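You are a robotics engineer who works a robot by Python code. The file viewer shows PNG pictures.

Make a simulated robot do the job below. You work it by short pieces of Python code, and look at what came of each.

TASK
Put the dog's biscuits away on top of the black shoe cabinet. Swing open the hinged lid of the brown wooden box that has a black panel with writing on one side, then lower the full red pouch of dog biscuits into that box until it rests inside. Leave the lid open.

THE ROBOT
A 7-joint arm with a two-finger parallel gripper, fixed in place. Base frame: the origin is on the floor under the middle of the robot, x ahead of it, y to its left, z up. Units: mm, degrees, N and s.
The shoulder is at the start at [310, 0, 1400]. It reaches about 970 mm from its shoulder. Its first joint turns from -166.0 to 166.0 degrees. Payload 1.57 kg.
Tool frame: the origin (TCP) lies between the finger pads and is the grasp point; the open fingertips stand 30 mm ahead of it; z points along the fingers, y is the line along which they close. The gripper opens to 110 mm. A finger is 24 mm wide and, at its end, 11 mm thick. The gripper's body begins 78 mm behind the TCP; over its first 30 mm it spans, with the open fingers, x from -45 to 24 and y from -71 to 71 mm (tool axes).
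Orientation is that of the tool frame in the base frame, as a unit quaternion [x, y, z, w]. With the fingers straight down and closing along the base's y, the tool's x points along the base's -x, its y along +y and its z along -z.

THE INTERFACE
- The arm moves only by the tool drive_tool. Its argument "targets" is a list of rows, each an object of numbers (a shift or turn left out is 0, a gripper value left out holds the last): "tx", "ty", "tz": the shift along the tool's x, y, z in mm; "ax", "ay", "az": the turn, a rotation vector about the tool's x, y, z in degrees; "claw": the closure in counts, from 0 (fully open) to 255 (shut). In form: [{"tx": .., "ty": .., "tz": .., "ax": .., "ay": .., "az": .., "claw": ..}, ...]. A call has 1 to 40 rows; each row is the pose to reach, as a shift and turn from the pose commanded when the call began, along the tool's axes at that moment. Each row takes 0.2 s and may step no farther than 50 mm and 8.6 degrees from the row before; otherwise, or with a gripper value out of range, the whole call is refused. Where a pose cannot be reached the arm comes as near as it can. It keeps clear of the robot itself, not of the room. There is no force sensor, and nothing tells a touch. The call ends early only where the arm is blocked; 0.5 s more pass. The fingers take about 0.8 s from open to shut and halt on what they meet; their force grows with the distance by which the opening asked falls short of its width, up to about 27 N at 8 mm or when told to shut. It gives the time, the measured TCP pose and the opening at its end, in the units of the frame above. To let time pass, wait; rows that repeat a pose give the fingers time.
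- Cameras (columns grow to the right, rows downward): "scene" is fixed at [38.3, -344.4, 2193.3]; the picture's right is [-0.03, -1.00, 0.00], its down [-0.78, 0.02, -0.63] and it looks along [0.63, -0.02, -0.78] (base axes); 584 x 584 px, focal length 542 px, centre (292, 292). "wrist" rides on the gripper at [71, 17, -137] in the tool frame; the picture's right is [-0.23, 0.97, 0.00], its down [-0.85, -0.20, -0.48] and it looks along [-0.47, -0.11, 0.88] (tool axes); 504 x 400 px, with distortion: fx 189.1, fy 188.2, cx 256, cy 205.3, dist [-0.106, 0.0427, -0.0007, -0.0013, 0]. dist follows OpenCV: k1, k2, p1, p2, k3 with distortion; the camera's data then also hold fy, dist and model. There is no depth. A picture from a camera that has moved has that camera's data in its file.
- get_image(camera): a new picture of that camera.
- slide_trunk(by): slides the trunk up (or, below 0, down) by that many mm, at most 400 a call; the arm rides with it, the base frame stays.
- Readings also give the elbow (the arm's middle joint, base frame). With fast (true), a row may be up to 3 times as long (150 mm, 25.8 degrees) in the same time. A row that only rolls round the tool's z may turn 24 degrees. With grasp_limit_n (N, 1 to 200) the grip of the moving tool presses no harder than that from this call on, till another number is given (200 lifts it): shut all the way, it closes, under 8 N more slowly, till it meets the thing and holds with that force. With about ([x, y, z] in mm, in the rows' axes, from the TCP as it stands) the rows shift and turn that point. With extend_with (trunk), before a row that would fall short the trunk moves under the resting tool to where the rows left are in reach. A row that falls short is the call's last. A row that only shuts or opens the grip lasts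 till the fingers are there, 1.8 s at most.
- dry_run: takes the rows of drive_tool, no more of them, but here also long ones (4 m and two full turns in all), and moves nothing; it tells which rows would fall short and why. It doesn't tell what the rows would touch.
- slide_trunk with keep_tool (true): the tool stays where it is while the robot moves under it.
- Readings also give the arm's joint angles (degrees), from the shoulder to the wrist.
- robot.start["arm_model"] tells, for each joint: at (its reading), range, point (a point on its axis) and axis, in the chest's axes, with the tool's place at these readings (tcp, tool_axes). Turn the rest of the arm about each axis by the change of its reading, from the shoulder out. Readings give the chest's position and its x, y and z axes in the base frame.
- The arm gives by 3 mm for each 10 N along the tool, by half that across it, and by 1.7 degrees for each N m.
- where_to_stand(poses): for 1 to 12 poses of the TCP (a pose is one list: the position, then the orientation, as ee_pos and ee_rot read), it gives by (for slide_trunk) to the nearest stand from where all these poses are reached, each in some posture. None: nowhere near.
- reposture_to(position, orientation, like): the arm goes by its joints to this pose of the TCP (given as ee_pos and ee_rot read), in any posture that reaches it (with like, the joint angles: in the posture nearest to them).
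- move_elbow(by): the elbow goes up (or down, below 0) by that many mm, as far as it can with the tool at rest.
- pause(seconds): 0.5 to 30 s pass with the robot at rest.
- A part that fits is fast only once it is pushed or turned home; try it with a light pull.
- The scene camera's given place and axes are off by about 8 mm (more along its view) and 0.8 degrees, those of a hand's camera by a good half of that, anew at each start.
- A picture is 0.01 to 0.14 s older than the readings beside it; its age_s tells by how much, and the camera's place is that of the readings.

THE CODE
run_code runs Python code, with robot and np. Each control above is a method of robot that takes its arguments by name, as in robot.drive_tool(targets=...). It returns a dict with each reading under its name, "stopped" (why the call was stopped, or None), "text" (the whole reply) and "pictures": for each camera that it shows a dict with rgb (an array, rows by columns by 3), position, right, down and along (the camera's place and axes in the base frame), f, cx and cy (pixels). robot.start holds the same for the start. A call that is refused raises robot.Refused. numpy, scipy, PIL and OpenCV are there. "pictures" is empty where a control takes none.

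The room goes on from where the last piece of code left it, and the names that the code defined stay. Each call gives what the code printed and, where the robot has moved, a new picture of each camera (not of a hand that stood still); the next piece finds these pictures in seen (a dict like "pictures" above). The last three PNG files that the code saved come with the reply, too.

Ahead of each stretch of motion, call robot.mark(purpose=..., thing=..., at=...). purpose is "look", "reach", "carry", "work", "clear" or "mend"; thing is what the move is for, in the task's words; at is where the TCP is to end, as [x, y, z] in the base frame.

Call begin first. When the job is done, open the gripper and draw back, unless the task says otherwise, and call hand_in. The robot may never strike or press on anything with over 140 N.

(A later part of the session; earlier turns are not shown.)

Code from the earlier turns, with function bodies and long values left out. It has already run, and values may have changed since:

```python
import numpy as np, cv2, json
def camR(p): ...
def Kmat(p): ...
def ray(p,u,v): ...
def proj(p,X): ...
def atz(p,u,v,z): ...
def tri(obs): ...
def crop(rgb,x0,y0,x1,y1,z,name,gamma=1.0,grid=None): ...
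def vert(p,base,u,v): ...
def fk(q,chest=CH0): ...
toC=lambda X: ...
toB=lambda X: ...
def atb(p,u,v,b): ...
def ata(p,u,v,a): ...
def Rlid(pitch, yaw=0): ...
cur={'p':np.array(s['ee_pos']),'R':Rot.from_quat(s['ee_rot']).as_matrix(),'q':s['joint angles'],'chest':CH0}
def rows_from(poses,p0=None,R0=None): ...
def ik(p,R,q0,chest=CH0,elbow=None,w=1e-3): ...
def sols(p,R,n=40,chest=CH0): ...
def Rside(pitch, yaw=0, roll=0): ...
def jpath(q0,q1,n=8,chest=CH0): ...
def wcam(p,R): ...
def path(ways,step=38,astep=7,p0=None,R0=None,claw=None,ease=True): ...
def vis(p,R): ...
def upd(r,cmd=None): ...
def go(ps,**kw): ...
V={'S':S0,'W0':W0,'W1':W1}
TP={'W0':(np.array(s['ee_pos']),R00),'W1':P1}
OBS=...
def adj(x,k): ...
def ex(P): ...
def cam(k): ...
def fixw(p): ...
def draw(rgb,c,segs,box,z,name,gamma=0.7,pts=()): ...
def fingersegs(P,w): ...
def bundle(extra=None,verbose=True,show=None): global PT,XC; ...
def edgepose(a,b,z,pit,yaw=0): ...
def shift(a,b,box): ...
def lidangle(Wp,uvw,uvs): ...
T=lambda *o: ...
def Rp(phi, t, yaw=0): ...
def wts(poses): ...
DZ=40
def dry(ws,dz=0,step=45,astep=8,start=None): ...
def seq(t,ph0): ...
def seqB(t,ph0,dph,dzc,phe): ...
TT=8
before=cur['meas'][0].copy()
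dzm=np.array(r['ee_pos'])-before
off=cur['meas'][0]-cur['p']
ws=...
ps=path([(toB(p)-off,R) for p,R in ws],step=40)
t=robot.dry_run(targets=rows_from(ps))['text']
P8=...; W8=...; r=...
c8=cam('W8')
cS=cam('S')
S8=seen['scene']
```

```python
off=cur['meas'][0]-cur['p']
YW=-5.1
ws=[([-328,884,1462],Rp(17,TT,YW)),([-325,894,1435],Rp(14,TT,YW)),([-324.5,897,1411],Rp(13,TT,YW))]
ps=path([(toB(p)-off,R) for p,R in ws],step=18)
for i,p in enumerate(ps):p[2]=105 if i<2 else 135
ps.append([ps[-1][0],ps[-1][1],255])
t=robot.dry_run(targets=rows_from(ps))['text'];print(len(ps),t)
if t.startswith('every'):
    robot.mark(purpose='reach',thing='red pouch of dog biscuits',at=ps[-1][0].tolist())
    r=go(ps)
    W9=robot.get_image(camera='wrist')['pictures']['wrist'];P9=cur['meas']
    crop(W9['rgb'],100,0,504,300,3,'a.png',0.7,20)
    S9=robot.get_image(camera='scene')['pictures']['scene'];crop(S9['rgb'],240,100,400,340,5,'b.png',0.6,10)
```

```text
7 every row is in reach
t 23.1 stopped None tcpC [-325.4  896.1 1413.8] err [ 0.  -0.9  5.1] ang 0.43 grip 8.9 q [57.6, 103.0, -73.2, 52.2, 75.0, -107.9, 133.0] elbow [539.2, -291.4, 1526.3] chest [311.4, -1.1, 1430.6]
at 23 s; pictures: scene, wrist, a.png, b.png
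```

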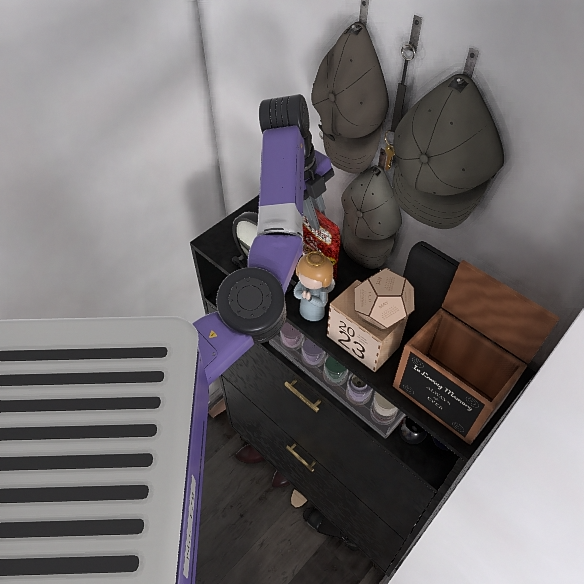

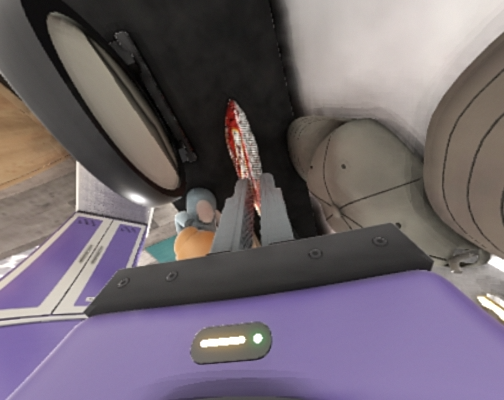

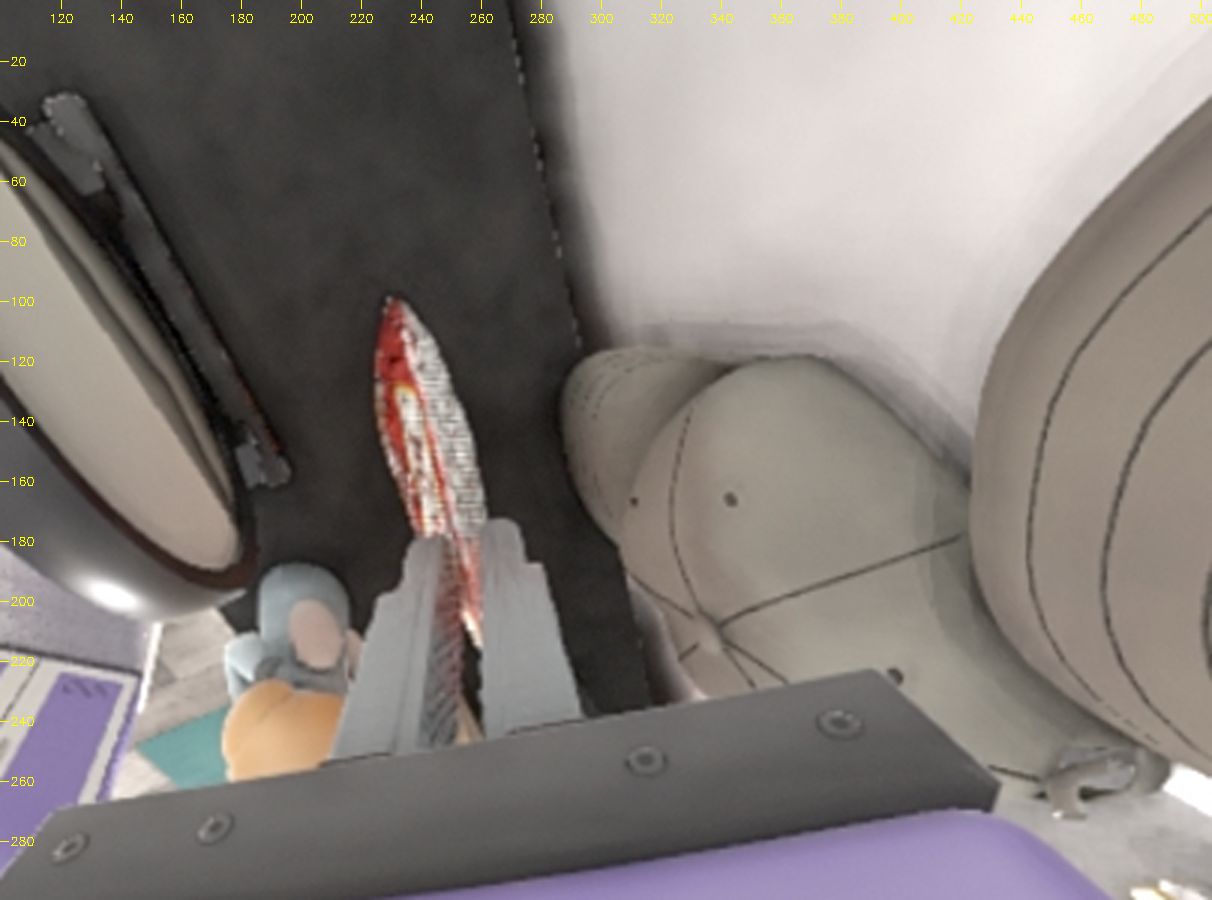

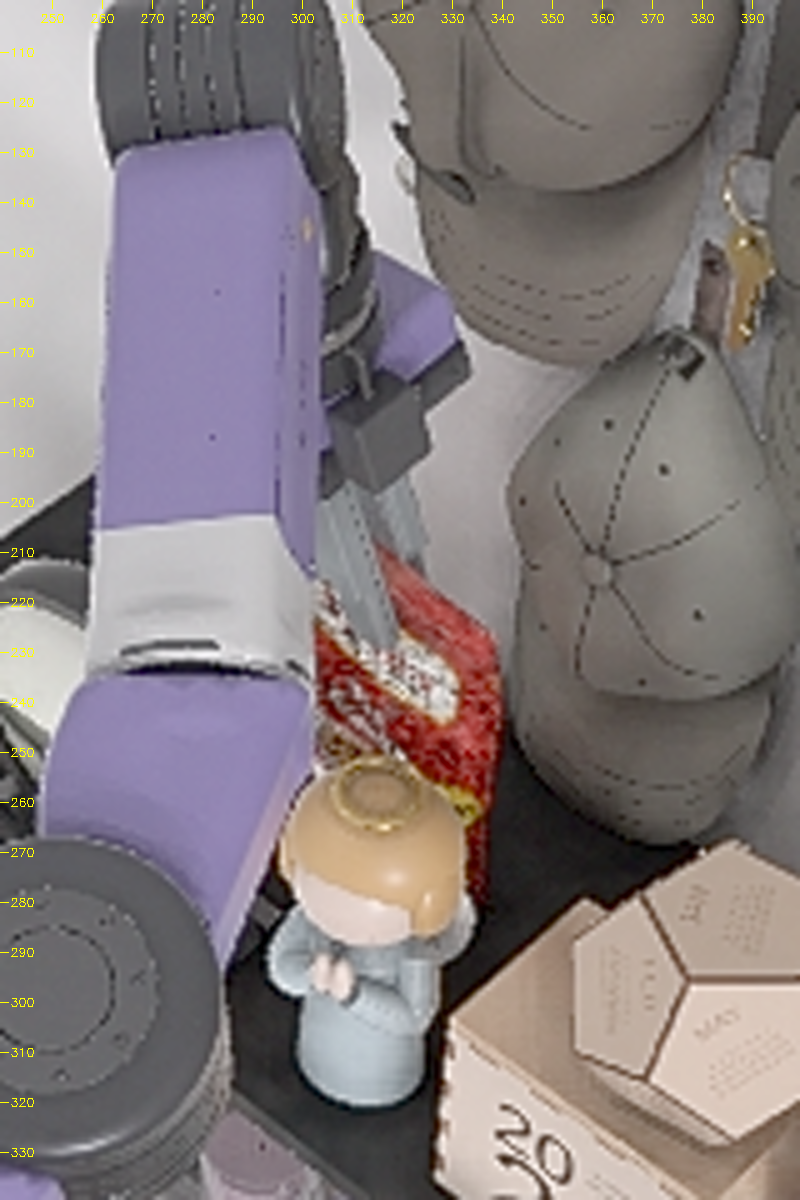

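```python
c9=fixw(W9);cS=cam('S')
print('cam',toC(c9['position']))
T=lambda *o:(toC(tri(o)[0]),tri(o)[1])
print('mirror foot back L',*T((c8,141,46),(c9,126,32)),'back R',*T((c8,194,147),(c9,197,158)))
for z in (1380,1400,1420): print(z,'mirror top W8',toC(atz(c8,150,125,z)),toC(atz(c8,130,95,z)),'W9',toC(atz(c9,70,110,z)),toC(atz(c9,50,60,z)))
print('halo',proj(c8,toB(PT['halo'])),proj(c9,toB(PT['halo'])))
for z in (1320,1360):print('fig back',toC(atz(c9,221,215,z)),toC(atz(c9,215,245,z)),toC(atz(c8,232,225,z)))
for b in (800,815,830):print('mirror top S',atb(cS,262,215,b),atb(cS,293,262,b),atb(cS,232,232,b))
crop(W9['rgb'],190,80,310,250,7,'a.png',0.6,10)
crop(S9['rgb'],290,195,350,290,12,'b.png',0.6,10)
crop(W9['rgb'],0,0,260,290,4,'c.png',0.6,20)
```

```text
cam [-411.4  894.2 1535.9]
mirror foot back L [-481.9  837.7 1243.4] [1.0, 1.0] back R [-319.7  836.7 1227.9] [1.0, 1.0]
1380 mirror top W8 [-397.   811.6 1380. ] [-427.5  810.4 1380. ] W9 [-427.6  806.7 1380. ] [-449.2  818.6 1380. ]
1400 mirror top W8 [-398.6  814.8 1400. ] [-426.5  813.7 1400. ] W9 [-425.6  818.  1400. ] [-444.3  828.3 1400. ]
1420 mirror top W8 [-400.2  818.1 1420. ] [-425.5  817.1 1420. ] W9 [-423.5  829.2 1420. ] [-439.5  838.  1420. ]
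halo [[214.6 230.2]] [[207.2 276.9]]
fig back [-261.9  844.4 1320. ] [-213.9  811.9 1320. ] [-175.6  834.3 1320. ]
fig back [-289.6  853.6 1360. ] [-250.5  827.1 1360. ] [-208.4  836.3 1360. ]
mirror top S [-381.   800.  1439.7] [-295.1  800.  1364.3] [-486.9  800.  1316.7]
mirror top S [-397.9  815.  1418.1] [-309.5  815.  1340.6] [-506.7  815.  1291.7]
mirror top S [-414.7  830.  1396.6] [-323.9  830.  1316.9] [-526.5  830.  1266.6]
at 23 s; pictures: a.png, b.png, c.png
```

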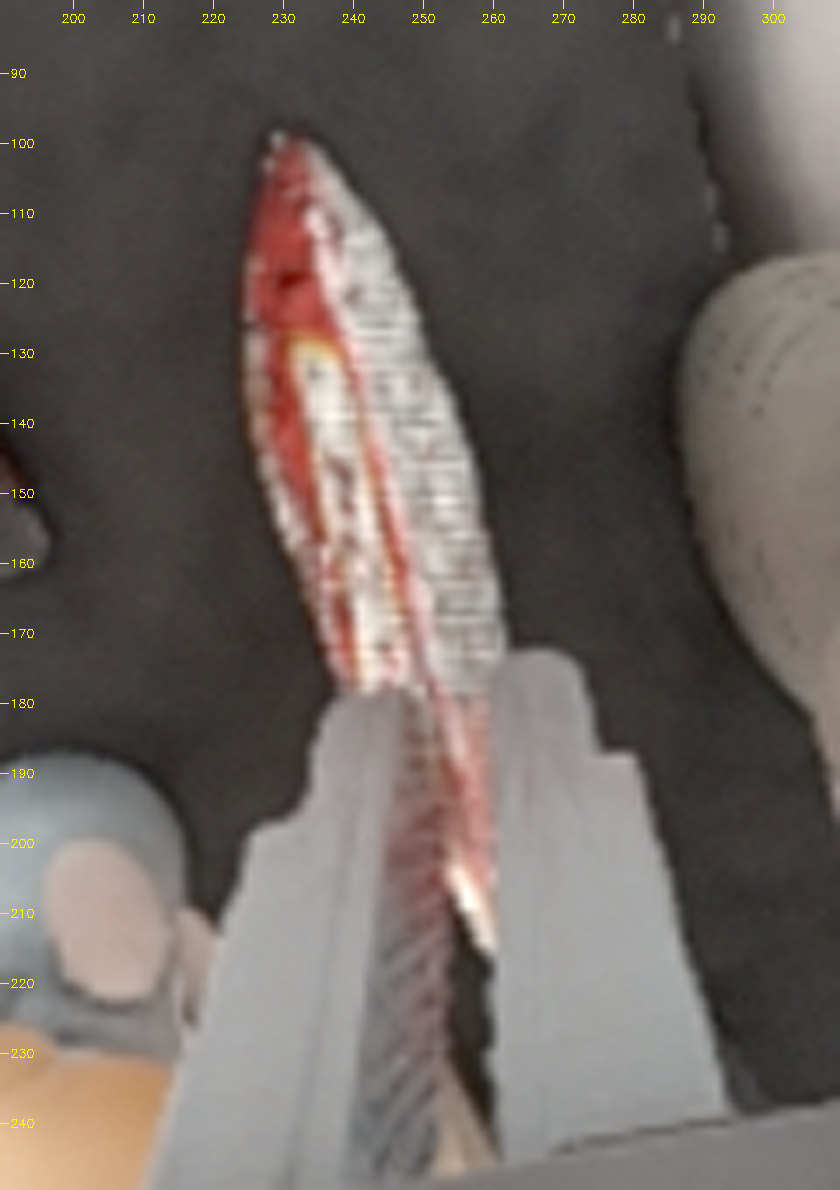

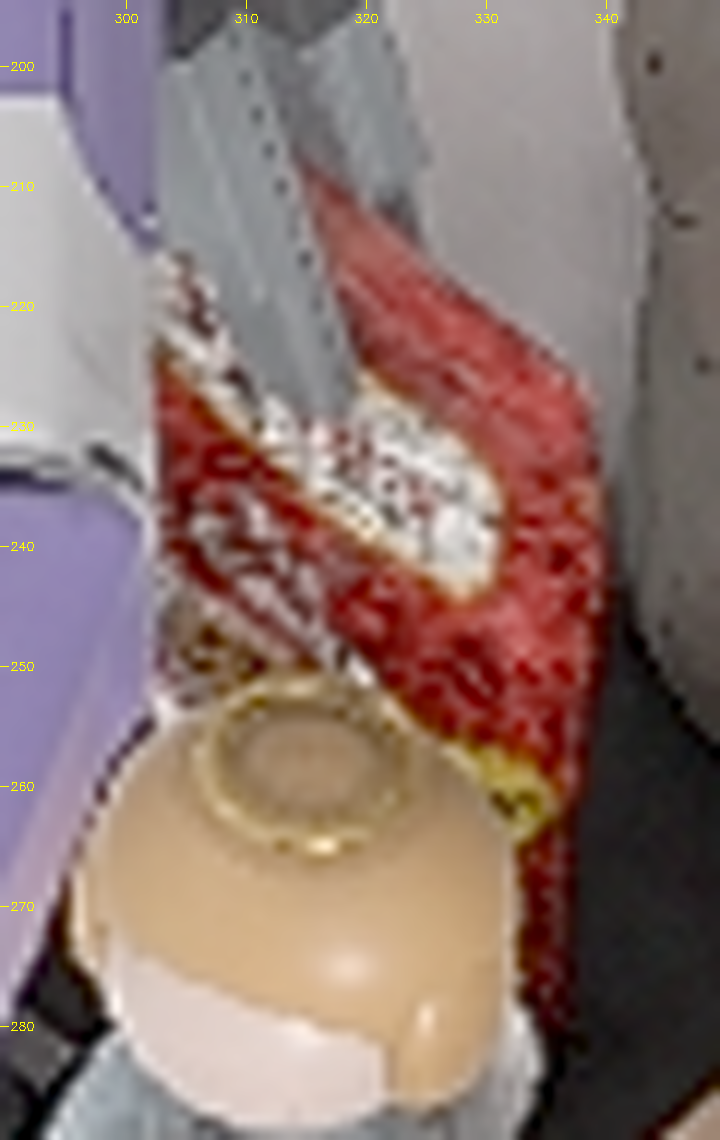

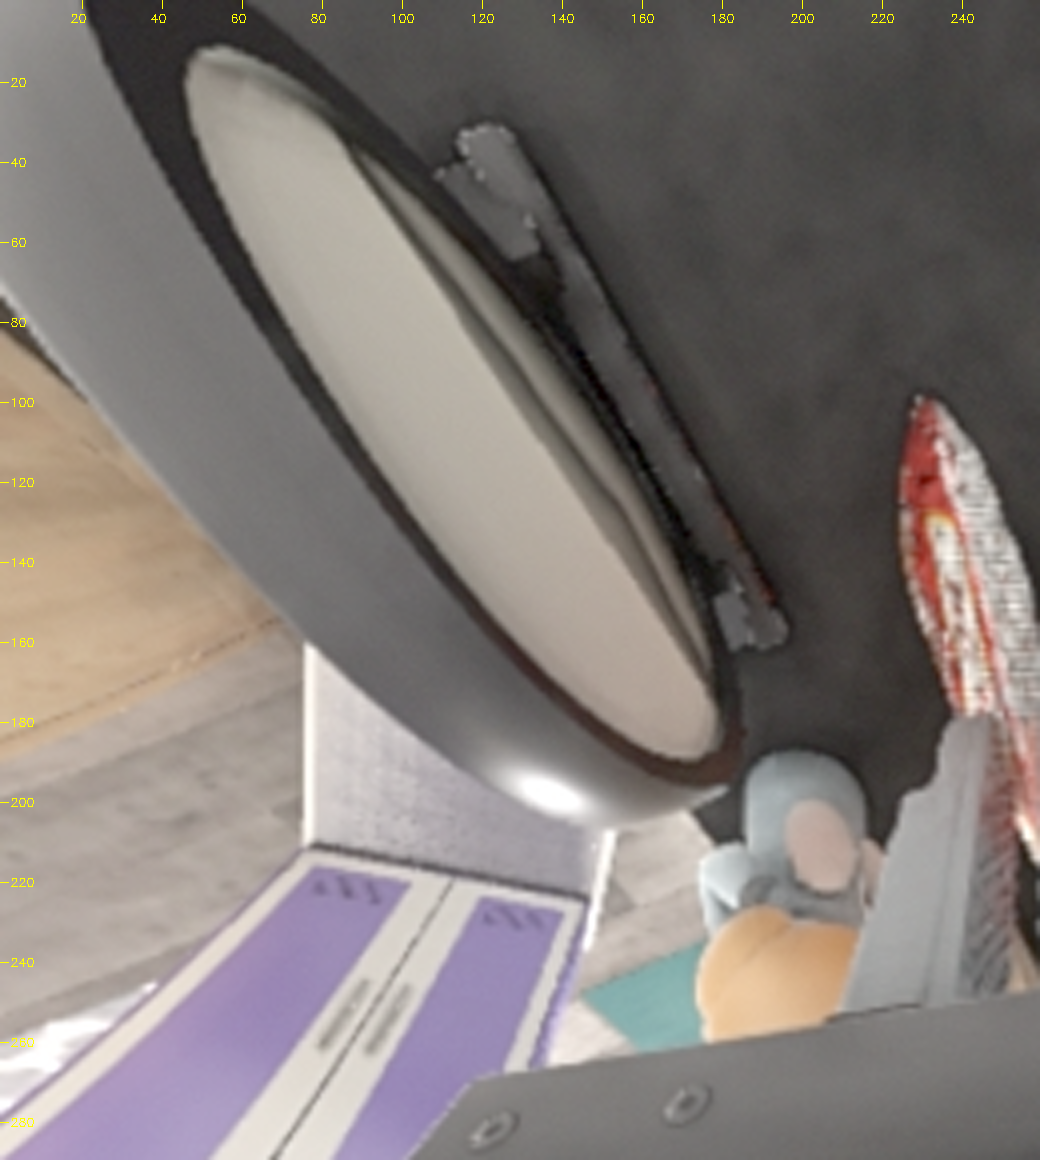

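```python
off=np.array([0,0,2.5])
ws=[([-325,891,1450],Rp(15,TT,YW)),([-325,878,1520],Rp(22,TT,YW)),([-322,852,1595],Rp(30,TT,-4))]
ps=path([(toB(p)-off,R) for p,R in ws],step=22,claw=255)
t=robot.dry_run(targets=rows_from(ps))['text'];print(len(ps),t)
if t.startswith('every'):
    robot.mark(purpose='carry',thing='red pouch of dog biscuits',at=ps[-1][0].tolist())
    r=go(ps)
    W10=robot.get_image(camera='wrist')['pictures']['wrist'];P10=cur['meas']
    crop(W10['rgb'],100,0,504,300,3,'a.png',0.7,20)
    S10=robot.get_image(camera='scene')['pictures']['scene'];crop(S10['rgb'],220,60,400,330,4,'b.png',0.6,10)
```

```text
10 every row is in reach
t 26.1 stopped None tcpC [-319.8  851.4 1595.2] err [ 2.2 -0.6  2.7] ang 0.23 grip 6.2 q [63.4, 116.0, -64.7, 63.9, 73.2, -110.9, 137.8] elbow [489.9, -285.7, 1613.2] chest [311.3, 0.2, 1432.4]
at 26 s; pictures: scene, wrist, a.png, b.png
```

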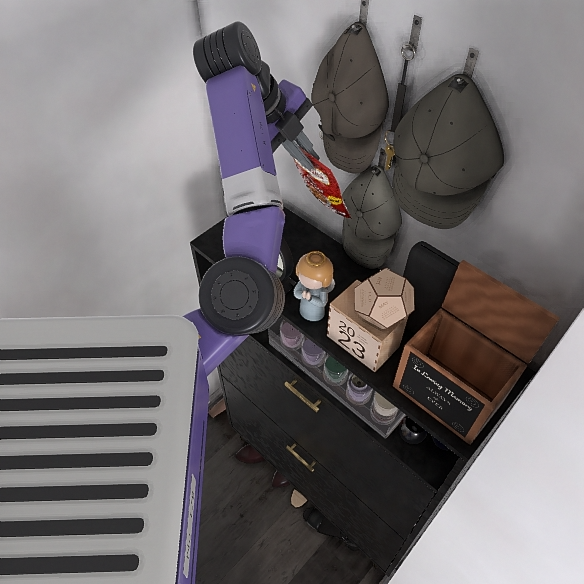

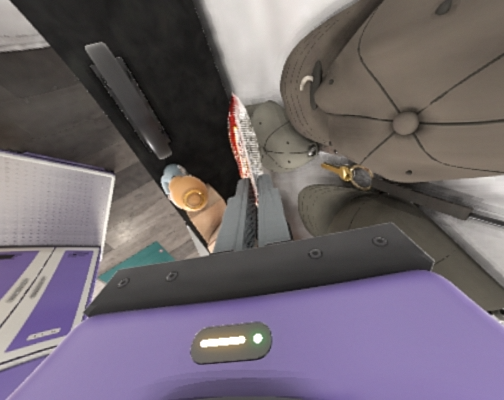

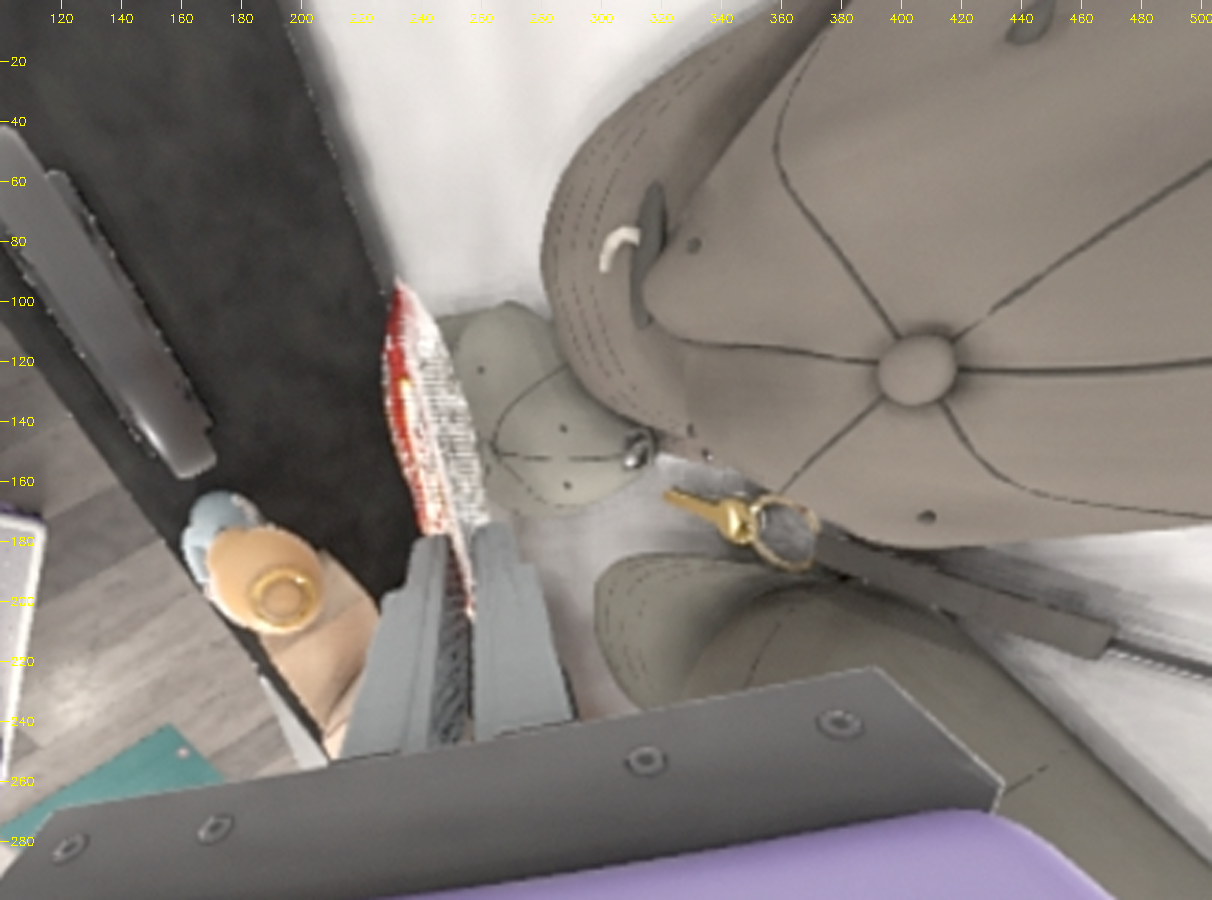

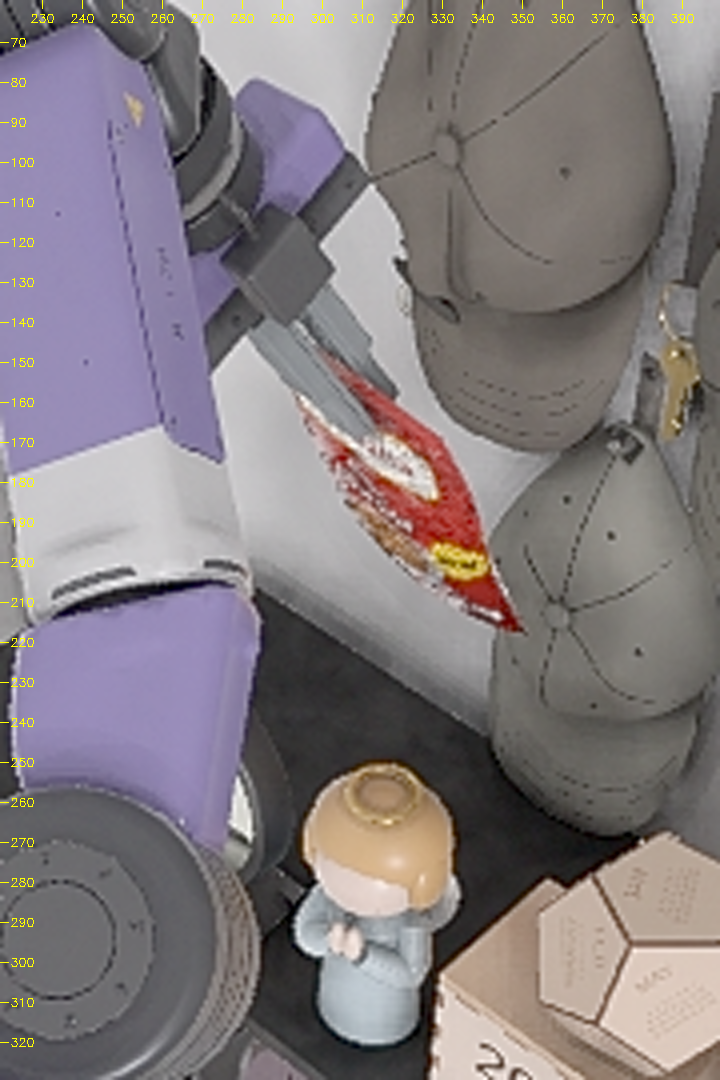

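```python
c10=fixw(W10)
def intool(P,X): return P[1].T@(X-P[0])
for n,X in [('TL',PT['pouchL']),('TR',PT['pouchR']),('BL',[-387,910,1231]),('BR',[-259,898,1231])]:
    t=intool(P9,toB(X));t0=t.copy();t0[1]=0
    print(n,t,'S10',proj(cS,P10[0]+P10[1]@t0),'W10',proj(c10,P10[0]+P10[1]@t0))
def raytool(c,P,q,axis,val):
    o,d=ray(c,*q);o=intool(P,o);d=P[1].T@d;return o+d*(val-o[axis])/d[axis]
for q in [(350.5,217.5),(330,169),(334.5,200)]:
    print(q,[raytool(cS,P10,q,1,y).round().tolist() for y in (-10,-5,0,5)])
print('W10 tip',[raytool(c10,P10,(232,93),2,z).round().tolist() for z in (-25,-15,-5,5,180)])
print('W9 tip',[raytool(c9,P9,(230,98),2,z).round().tolist() for z in (-25,-15,-5,5,180)])
for q in [(227,125),(255,135)]: print([raytool(c10,P10,q,2,z).round().tolist() for z in (50,100,170)])
crop(S10['rgb'],280,130,360,230,10,'a.png',0.7,10)
crop(W10['rgb'],200,80,300,230,7,'b.png',1.0,10)
```

```text
TL [ 65.6  10.5 -21.5] S10 [[274.8 132.3]] W10 [[227.8 119.1]]
TR [-72.3  10.7  -3.3] S10 [[328.4 168.9]] W10 [[273.3 268. ]]
BL [ 86.9 -31.7 169.9] S10 [[312.8 181.5]] W10 [[242.9  93.4]]
BR [-40.4 -32.2 187.5] S10 [[356.7 212.8]] W10 [[262.4 172.2]]
(350.5, 217.5) [[-16.0, -10.0, 216.0], [6.0, -5.0, 246.0], [27.0, 0.0, 276.0], [49.0, 5.0, 306.0]]
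(330, 169) [[-116.0, -10.0, -51.0], [-98.0, -5.0, -30.0], [-80.0, 0.0, -9.0], [-62.0, 5.0, 12.0]]
(334.5, 200) [[-4.0, -10.0, 152.0], [18.0, -5.0, 180.0], [40.0, 0.0, 208.0], [61.0, 5.0, 235.0]]
W10 tip [[77.0, 6.0, -25.0], [78.0, 5.0, -15.0], [79.0, 4.0, -5.0], [79.0, 3.0, 5.0], [92.0, -16.0, 180.0]]
W9 tip [[74.0, 4.0, -25.0], [74.0, 3.0, -15.0], [75.0, 1.0, -5.0], [75.0, 0.0, 5.0], [85.0, -22.0, 180.0]]
[[58.0, -14.0, 50.0], [55.0, -22.0, 100.0], [51.0, -34.0, 170.0]]
[[44.0, 9.0, 50.0], [37.0, 6.0, 100.0], [27.0, 3.0, 170.0]]
at 26 s; pictures: a.png, b.png
```

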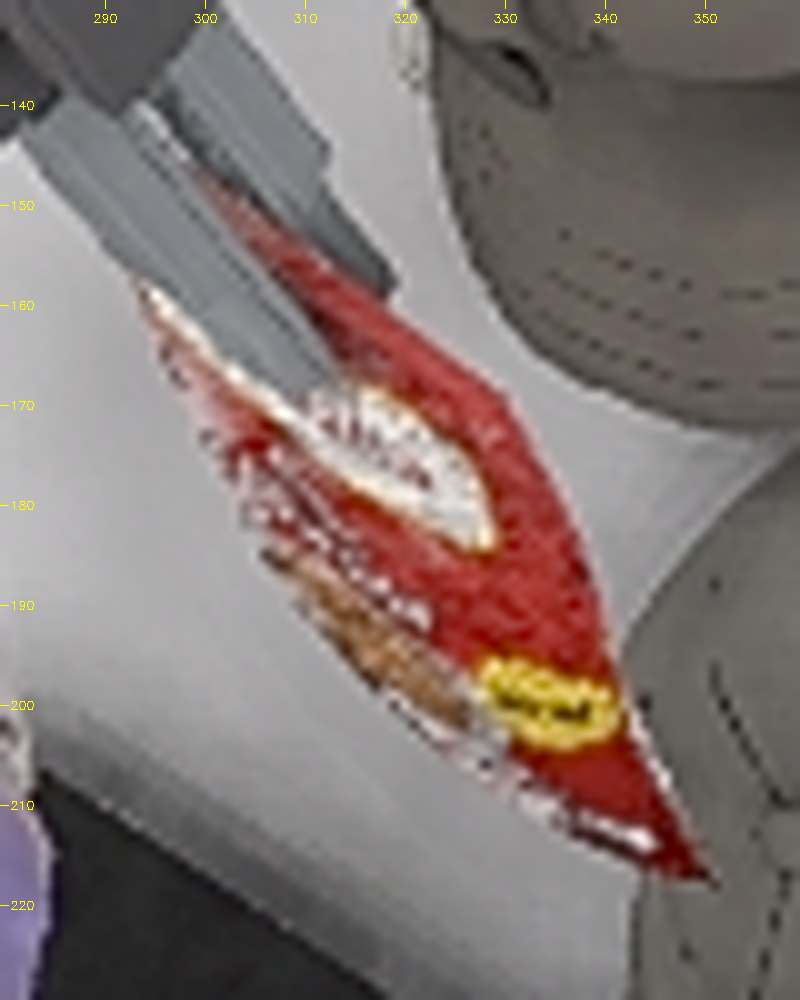

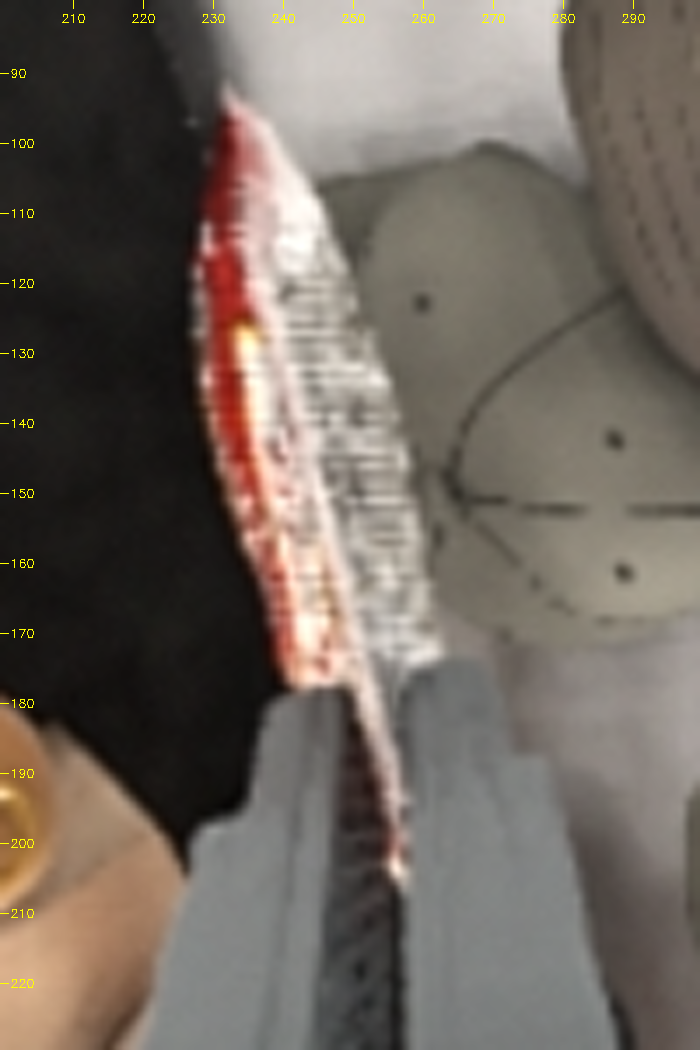

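```python
FOOT=np.array([25,-14,181.])
def footpose(a,b,z,ph,yaw=0,t=TT):
    R=Rp(ph,t,yaw);return (toB([a,b,z])-R@FOOT-off,R)
print('foot now',toC(P10[0]+P10[1]@FOOT))
def carry(phm,phb,phe):
    A=[footpose(-290,885,1465,phm,-3),footpose(-200,852,1487,phm,-1),footpose(-80,843,1488,phm),footpose(35,842,1478,(phm+phb)/2+1),footpose(80,843,1435,phb+2),footpose(84,843,1398,phb)]
    B=[footpose(84,845,1320,(phb+phe)/2),footpose(84,843,1243,phe)]
    return A,B
for a in [(33,25,8),(30,20,6),(28,16,5),(26,12,3)]:
    A,B=carry(*a);ps=path(A+B,step=35,claw=255)
    print(a,len(ps),robot.dry_run(targets=rows_from(ps))['text'][:200])
```

```text
foot now [-314.1  930.4 1429.9]
(33, 25, 8) 20 would fall short: row 2, 3, 4, 5, 6, 7, 8, 9, 10, 11, 12, 13, 14, 15, 16, 17, 18, 19, 20 (row 2: the arm would meet the robot's body; short by 29.0 mm and 1.0 degrees; another posture of the arm reach
(30, 20, 6) 20 would fall short: row 2, 3, 4, 5, 6, 7, 8, 9, 10, 11, 12, 13, 14, 15, 16, 17, 18, 19, 20 (row 2: the arm would meet the robot's body; short by 31.0 mm and 0.0 degrees; another posture of the arm reach
(28, 16, 5) 20 would fall short: row 2, 3, 4, 5, 6, 7, 8, 9, 10, 11, 12, 13, 14, 15, 16, 17, 18, 19, 20 (row 2: the arm would meet the robot's body; short by 31.0 mm and 1.0 degrees; another posture of the arm reach
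(26, 12, 3) 20 would fall short: row 2, 3, 4, 5, 6, 7, 8, 9, 10, 11, 12, 13, 14, 15, 16, 17, 18, 19, 20 (row 2: the arm would meet the robot's body; short by 31.0 mm and 2.0 degrees; another posture of the arm reach
at 26 s; pictures: scene, wrist
```

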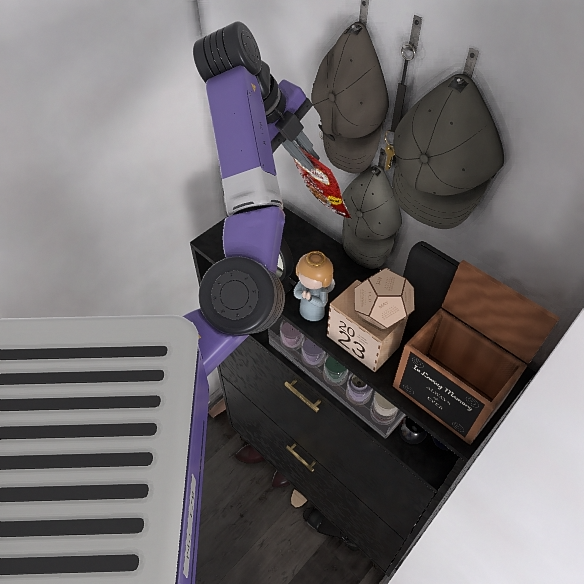

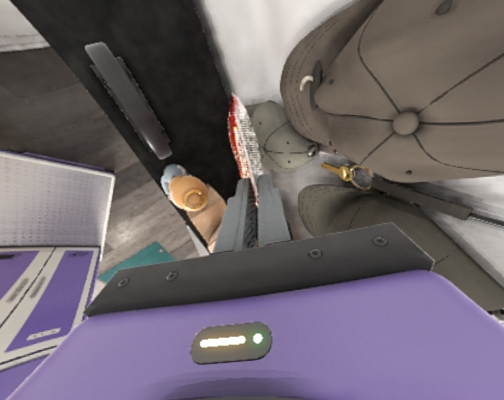

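```python
def elbows(p,R,q0):
    out=[];q=np.array(q0,float)
    for dz in (-250,):
        qq,e=ik(p,R,q,cur['chest']);el=fk(qq,cur['chest'])[2][3]
        for it in range(6):
            qq,e=ik(p,R,qq,cur['chest'],elbow=el+[0,0,-150],w=1e-4);el=fk(qq,cur['chest'])[2][3]
    return qq.round(),el.round(),round(e,1)
for ph in (30,36,42):
    for f in [(-290,885,1465),(-200,852,1480),(-80,843,1480),(35,842,1470)]:
        print(ph,f,*elbows(*footpose(*f,ph),cur['q']))
def carry(ph1,phm,phb,phe,zc=1485):
    A=[footpose(-290,895,1462,ph1,-3),footpose(-200,860,zc,phm,-1),footpose(-80,848,zc,phm),footpose(35,844,zc-10,(phm+phb)/2+2),footpose(80,845,1435,phb+3),footpose(84,845,1398,phb)]
    B=[footpose(84,847,1320,(phb+phe)/2),footpose(84,843,1243,phe)]
    return A,B
for a in [(36,40,28,8),(38,44,30,8),(40,48,32,8)]:
    A,B=carry(*a)
    for st in (35,22):
        ps=path(A+B,step=st,claw=255)
        print(a,len(ps),robot.dry_run(targets=rows_from(ps))['text'][:200])
```

```text
30 (-290, 885, 1465) [  71.  117.  -57.   73.   77. -115.  136.] [ 449. -303. 1624.] 0.0
30 (-200, 852, 1480) [  85.  117.  -52.   79.   83. -115.  133.] [ 368. -325. 1628.] 0.0
30 (-80, 843, 1480) [  96.  113.  -46.   79.   81. -115.  120.] [ 300. -343. 1605.] 0.0
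30 (35, 842, 1470) [ 102.  108.  -41.   71.   73. -115.  104.] [ 264. -353. 1576.] 0.0
36 (-290, 885, 1465) [  75.  113.  -54.   85.   74. -115.  143.] [ 431. -321. 1604.] 0.0
36 (-200, 852, 1480) [  88.  113.  -48.   91.   79. -115.  138.] [ 350. -341. 1605.] 0.0
36 (-80, 843, 1480) [  99.  107.  -41.   90.   77. -115.  125.] [ 279. -355. 1574.] 0.0
36 (35, 842, 1470) [ 104.  101.  -36.   83.   70. -115.  108.] [ 241. -362. 1539.] 0.0
42 (-290, 885, 1465) [  77.  110.  -51.   96.   70. -115.  148.] [ 417. -336. 1585.] 0.0
42 (-200, 852, 1480) [  90.  109.  -44.  101.   76. -115.  143.] [ 335. -353. 1581.] 0.0
42 (-80, 843, 1480) [ 101.  102.  -37.  100.   74. -115.  128.] [ 264. -365. 1542.] 0.0
42 (35, 842, 1470) [ 106.   95.  -31.   94.   67. -115.  111.] [ 226. -368. 1500.] 0.0
(36, 40, 28, 8) 20 would fall short: row 2, 3, 4, 5, 6, 7, 8, 9, 10, 11, 12, 13, 14, 15, 16, 17, 18, 19, 20 (row 2: the arm would meet the robot's body; short by 28.0 mm and 3.0 degrees; another posture of the arm reach
(36, 40, 28, 8) 31 would fall short: row 2, 3, 4, 5, 6, 7, 8, 9, 10, 11, 12, 13, 14, 15, 16, 17, 18, 19, 20, 21, 22, 23, 24, 25, 26, 27, 28, 29, 30, 31 (row 2: the arm would meet the robot's body; short by 8.0 mm and 1.
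(38, 44, 30, 8) 20 would fall short: row 2, 3, 4, 5, 6, 7, 8, 9, 10, 11, 12, 13, 14, 15, 16, 17, 18, 19, 20 (row 2: the arm would meet the robot's body; short by 28.0 mm and 3.0 degrees; another posture of the arm reach
(38, 44, 30, 8) 32 would fall short: row 2, 3, 4, 5, 6, 7, 8, 9, 10, 11, 12, 13, 14, 15, 16, 17, 18, 19, 20, 21, 22, 23, 24, 25, 26, 27, 28, 29, 30, 31, 32 (row 2: the arm would meet the robot's body; short by 7.0 mm an
(40, 48, 32, 8) 21 would fall short: row 2, 3, 4, 5, 6, 7, 8, 9, 10, 11, 12, 13, 14, 15, 16, 17, 18, 19, 20, 21 (row 2: the arm would meet the robot's body; short by 22.0 mm and 3.0 degrees; another posture of the arm r
(40, 48, 32, 8) 32 would fall short: row 2, 3, 4, 5, 6, 7, 8, 9, 10, 11, 12, 13, 14, 15, 16, 17, 18, 19, 20, 21, 22, 23, 24, 25, 26, 27, 28, 29, 30, 31, 32 (row 2: the arm would meet the robot's body; short by 7.0 mm an
at 26 s; pictures: scene, wrist
```

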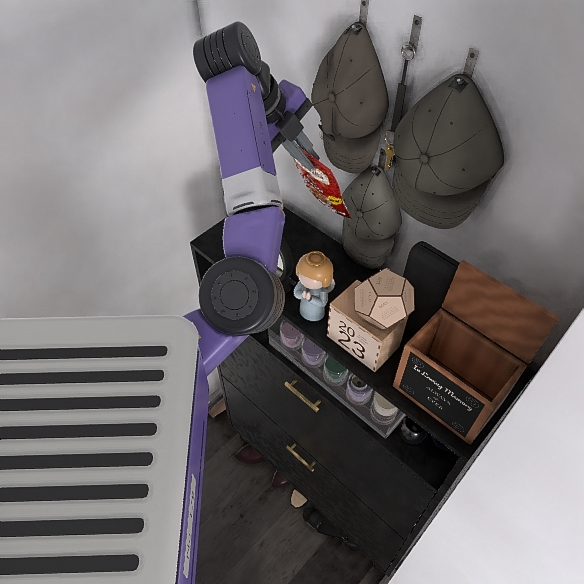

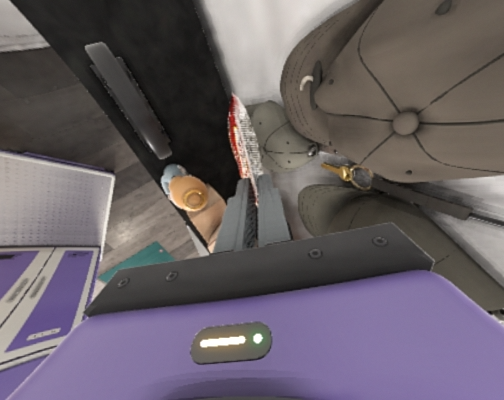

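```python
def test(ws,label,step=30,long=False):
    ps=[[w[0],w[1],255] for w in ws] if long else path(ws,step=step,claw=255)
    t=robot.dry_run(targets=rows_from(ps))['text']
    i=t.find('(row');print(label,len(ps),t if i<0 else t[i:i+110]);return t.startswith('every')
tail=lambda phb,phe:[footpose(80,845,1435,phb+3),footpose(84,845,1398,phb),footpose(84,847,1320,(phb+phe)/2),footpose(84,843,1243,phe)]
for lab,head in {
 'lean first':[footpose(-314,925,1432,38,-4),footpose(-290,895,1440,42,-3),footpose(-230,865,1470,44),footpose(-80,848,1480,42),footpose(35,844,1472,36)],
 'lean more':[footpose(-314,925,1432,44,-4),footpose(-290,895,1440,50,-3),footpose(-230,865,1470,50),footpose(-80,848,1480,45),footpose(35,844,1472,36)],
 'right first':[footpose(-280,915,1432,33,-4),footpose(-240,885,1445,38,-3),footpose(-200,865,1475,40),footpose(-80,848,1480,40),footpose(35,844,1472,35)],
 'fwd first':[footpose(-314,880,1432,33,-4),footpose(-280,850,1440,38,-3),footpose(-210,840,1475,40),footpose(-80,840,1480,40),footpose(35,844,1472,35)],
 }.items():
    for long in (False,True): test(head+tail(28,8),lab+str(long),long=long)
```

```text
lean firstFalse 24 (row 3: the arm would meet the robot's body; short by 17.0 mm and 1.0 degrees; another posture of the arm reac
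lean firstTrue 9 (row 2: the arm would meet the robot's body; short by 25.0 mm and 2.0 degrees; another posture of the arm reac
lean moreFalse 25 every row is in reach
lean moreTrue 9 every row is in reach
right firstFalse 23 (row 2: the arm would meet the robot's body; short by 10.0 mm and 1.0 degrees; another posture of the arm reac
right firstTrue 9 (row 1: the arm would meet the robot's body; short by 9.0 mm and 1.0 degrees; another posture of the arm reach
fwd firstFalse 25 (row 2: the arm would meet the robot's body; short by 19.0 mm and 1.0 degrees; another posture of the arm reac
fwd firstTrue 9 (row 1: the arm would meet the robot's body; short by 36.0 mm and 1.0 degrees; another posture of the arm reac
at 26 s; pictures: scene, wrist
```

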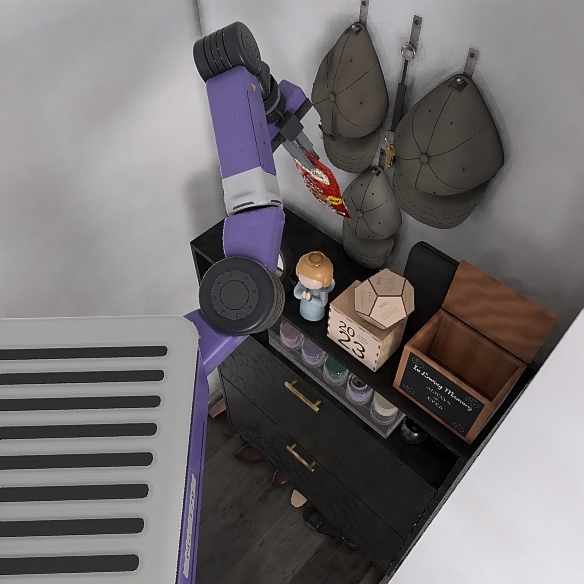

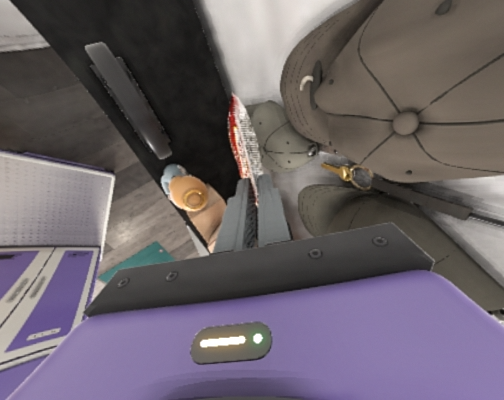

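```python
def head(p1,p2,p3,p4):
    return [footpose(-314,922,1434,p1-4,-4),footpose(-295,900,1442,p1,-3),footpose(-225,872,1478,p2),footpose(-150,860,1490,(p2+p3)/2),footpose(-70,852,1490,p3),footpose(35,846,1478,p4)]
for a in [(44,44,40,33),(46,46,40,33),(46,48,42,34),(48,50,44,34),(50,52,46,36)]:
    for phb in (26,20):
        test(head(*a)+tail(phb,6),str(a)+str(phb))
```

```text
(44, 44, 40, 33)26 24 (row 3: the arm would meet the robot's body; short by 7.0 mm and 1.0 degrees; another posture of the arm reach
(44, 44, 40, 33)20 24 (row 3: the arm would meet the robot's body; short by 7.0 mm and 1.0 degrees; another posture of the arm reach
(46, 46, 40, 33)26 25 every row is in reach
(46, 46, 40, 33)20 25 (row 16: the arm would meet the robot's body; short by 5.0 mm and 0.0 degrees; another posture of the arm reac
(46, 48, 42, 34)26 25 every row is in reach
(46, 48, 42, 34)20 25 (row 17: the arm would meet the robot's body; short by 18.0 mm and 3.0 degrees; another posture of the arm rea
(48, 50, 44, 34)26 25 every row is in reach
(48, 50, 44, 34)20 25 (row 17: the arm would meet the robot's body; short by 14.0 mm and 2.0 degrees; another posture of the arm rea
(50, 52, 46, 36)26 25 every row is in reach
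(50, 52, 46, 36)20 25 (row 18: the arm would meet the robot's body; short by 26.0 mm and 5.0 degrees; another posture of the arm rea
at 26 s; pictures: scene, wrist
```

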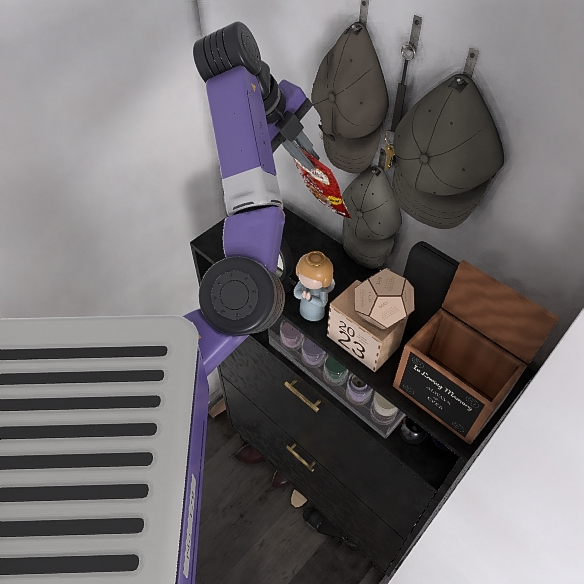

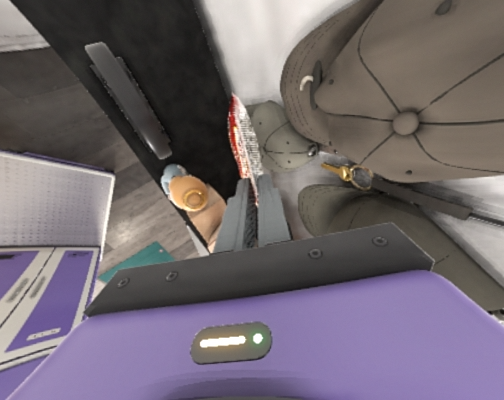

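```python
ws=head(48,50,44,35)+[footpose(78,845,1440,30),footpose(84,845,1405,27)]
ps=path(ws,step=28,astep=5,claw=255)
print([toC(p[0]+off+p[1]@FOOT).round().tolist() for p in ps])
t=robot.dry_run(targets=rows_from(ps))['text'];print(len(ps),t)
if t.startswith('every'):
    robot.mark(purpose='carry',thing='red pouch of dog biscuits',at=ps[-1][0].tolist())
    r=go(ps)
    W11=robot.get_image(camera='wrist')['pictures']['wrist'];P11=cur['meas']
    S11=robot.get_image(camera='scene')['pictures']['scene']
    def rect(z,a0=4,a1=163.5,b0=795,b1=890,col=(0,255,0)):
        q=[toB(v) for v in ([a0,b0,z],[a1,b0,z],[a1,b1,z],[a0,b1,z])];return [(q[i],q[i-1],col) for i in range(4)]
    def pouchsegs(P):
        q=[P[0]+P[1]@np.array(v) for v in ([66,0,-21],[-72,0,-3],[-40,-15,187],[90,-15,171])];return [(q[i],q[i-1],(0,255,255)) for i in range(4)]
    draw(W11['rgb'],fixw(W11),rect(1379),(120,40,340,270),5,'a.png')
    draw(S11['rgb'],cS,pouchsegs(P11),(380,240,580,450),5,'b.png')
```

```text
[[-316.0, 932.0, 1428.0], [-315.0, 930.0, 1427.0], [-314.0, 925.0, 1431.0], [-309.0, 912.0, 1437.0], [-293.0, 898.0, 1442.0], [-273.0, 886.0, 1451.0], [-253.0, 878.0, 1463.0], [-231.0, 873.0, 1475.0], [-206.0, 868.0, 1482.0], [-180.0, 864.0, 1487.0], [-154.0, 860.0, 1490.0], [-128.0, 858.0, 1491.0], [-101.0, 855.0, 1491.0], [-74.0, 852.0, 1490.0], [-48.0, 849.0, 1488.0], [-21.0, 847.0, 1485.0], [5.0, 846.0, 1482.0], [31.0, 846.0, 1479.0], [56.0, 845.0, 1468.0], [75.0, 845.0, 1447.0], [83.0, 845.0, 1419.0], [84.0, 845.0, 1405.0]]
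22 every row is in reach
t 31.0 stopped None tcpC [  84.7  772.4 1573.4] err [ 1.1 -2.1  1.7] ang 0.47 grip 6.1 q [108.9, 107.0, -52.4, 71.6, 80.8, -105.3, 100.9] elbow [222.4, -349.6, 1565.2] chest [310.7, -1.5, 1431.2]
at 31 s; pictures: scene, wrist, a.png, b.png
```

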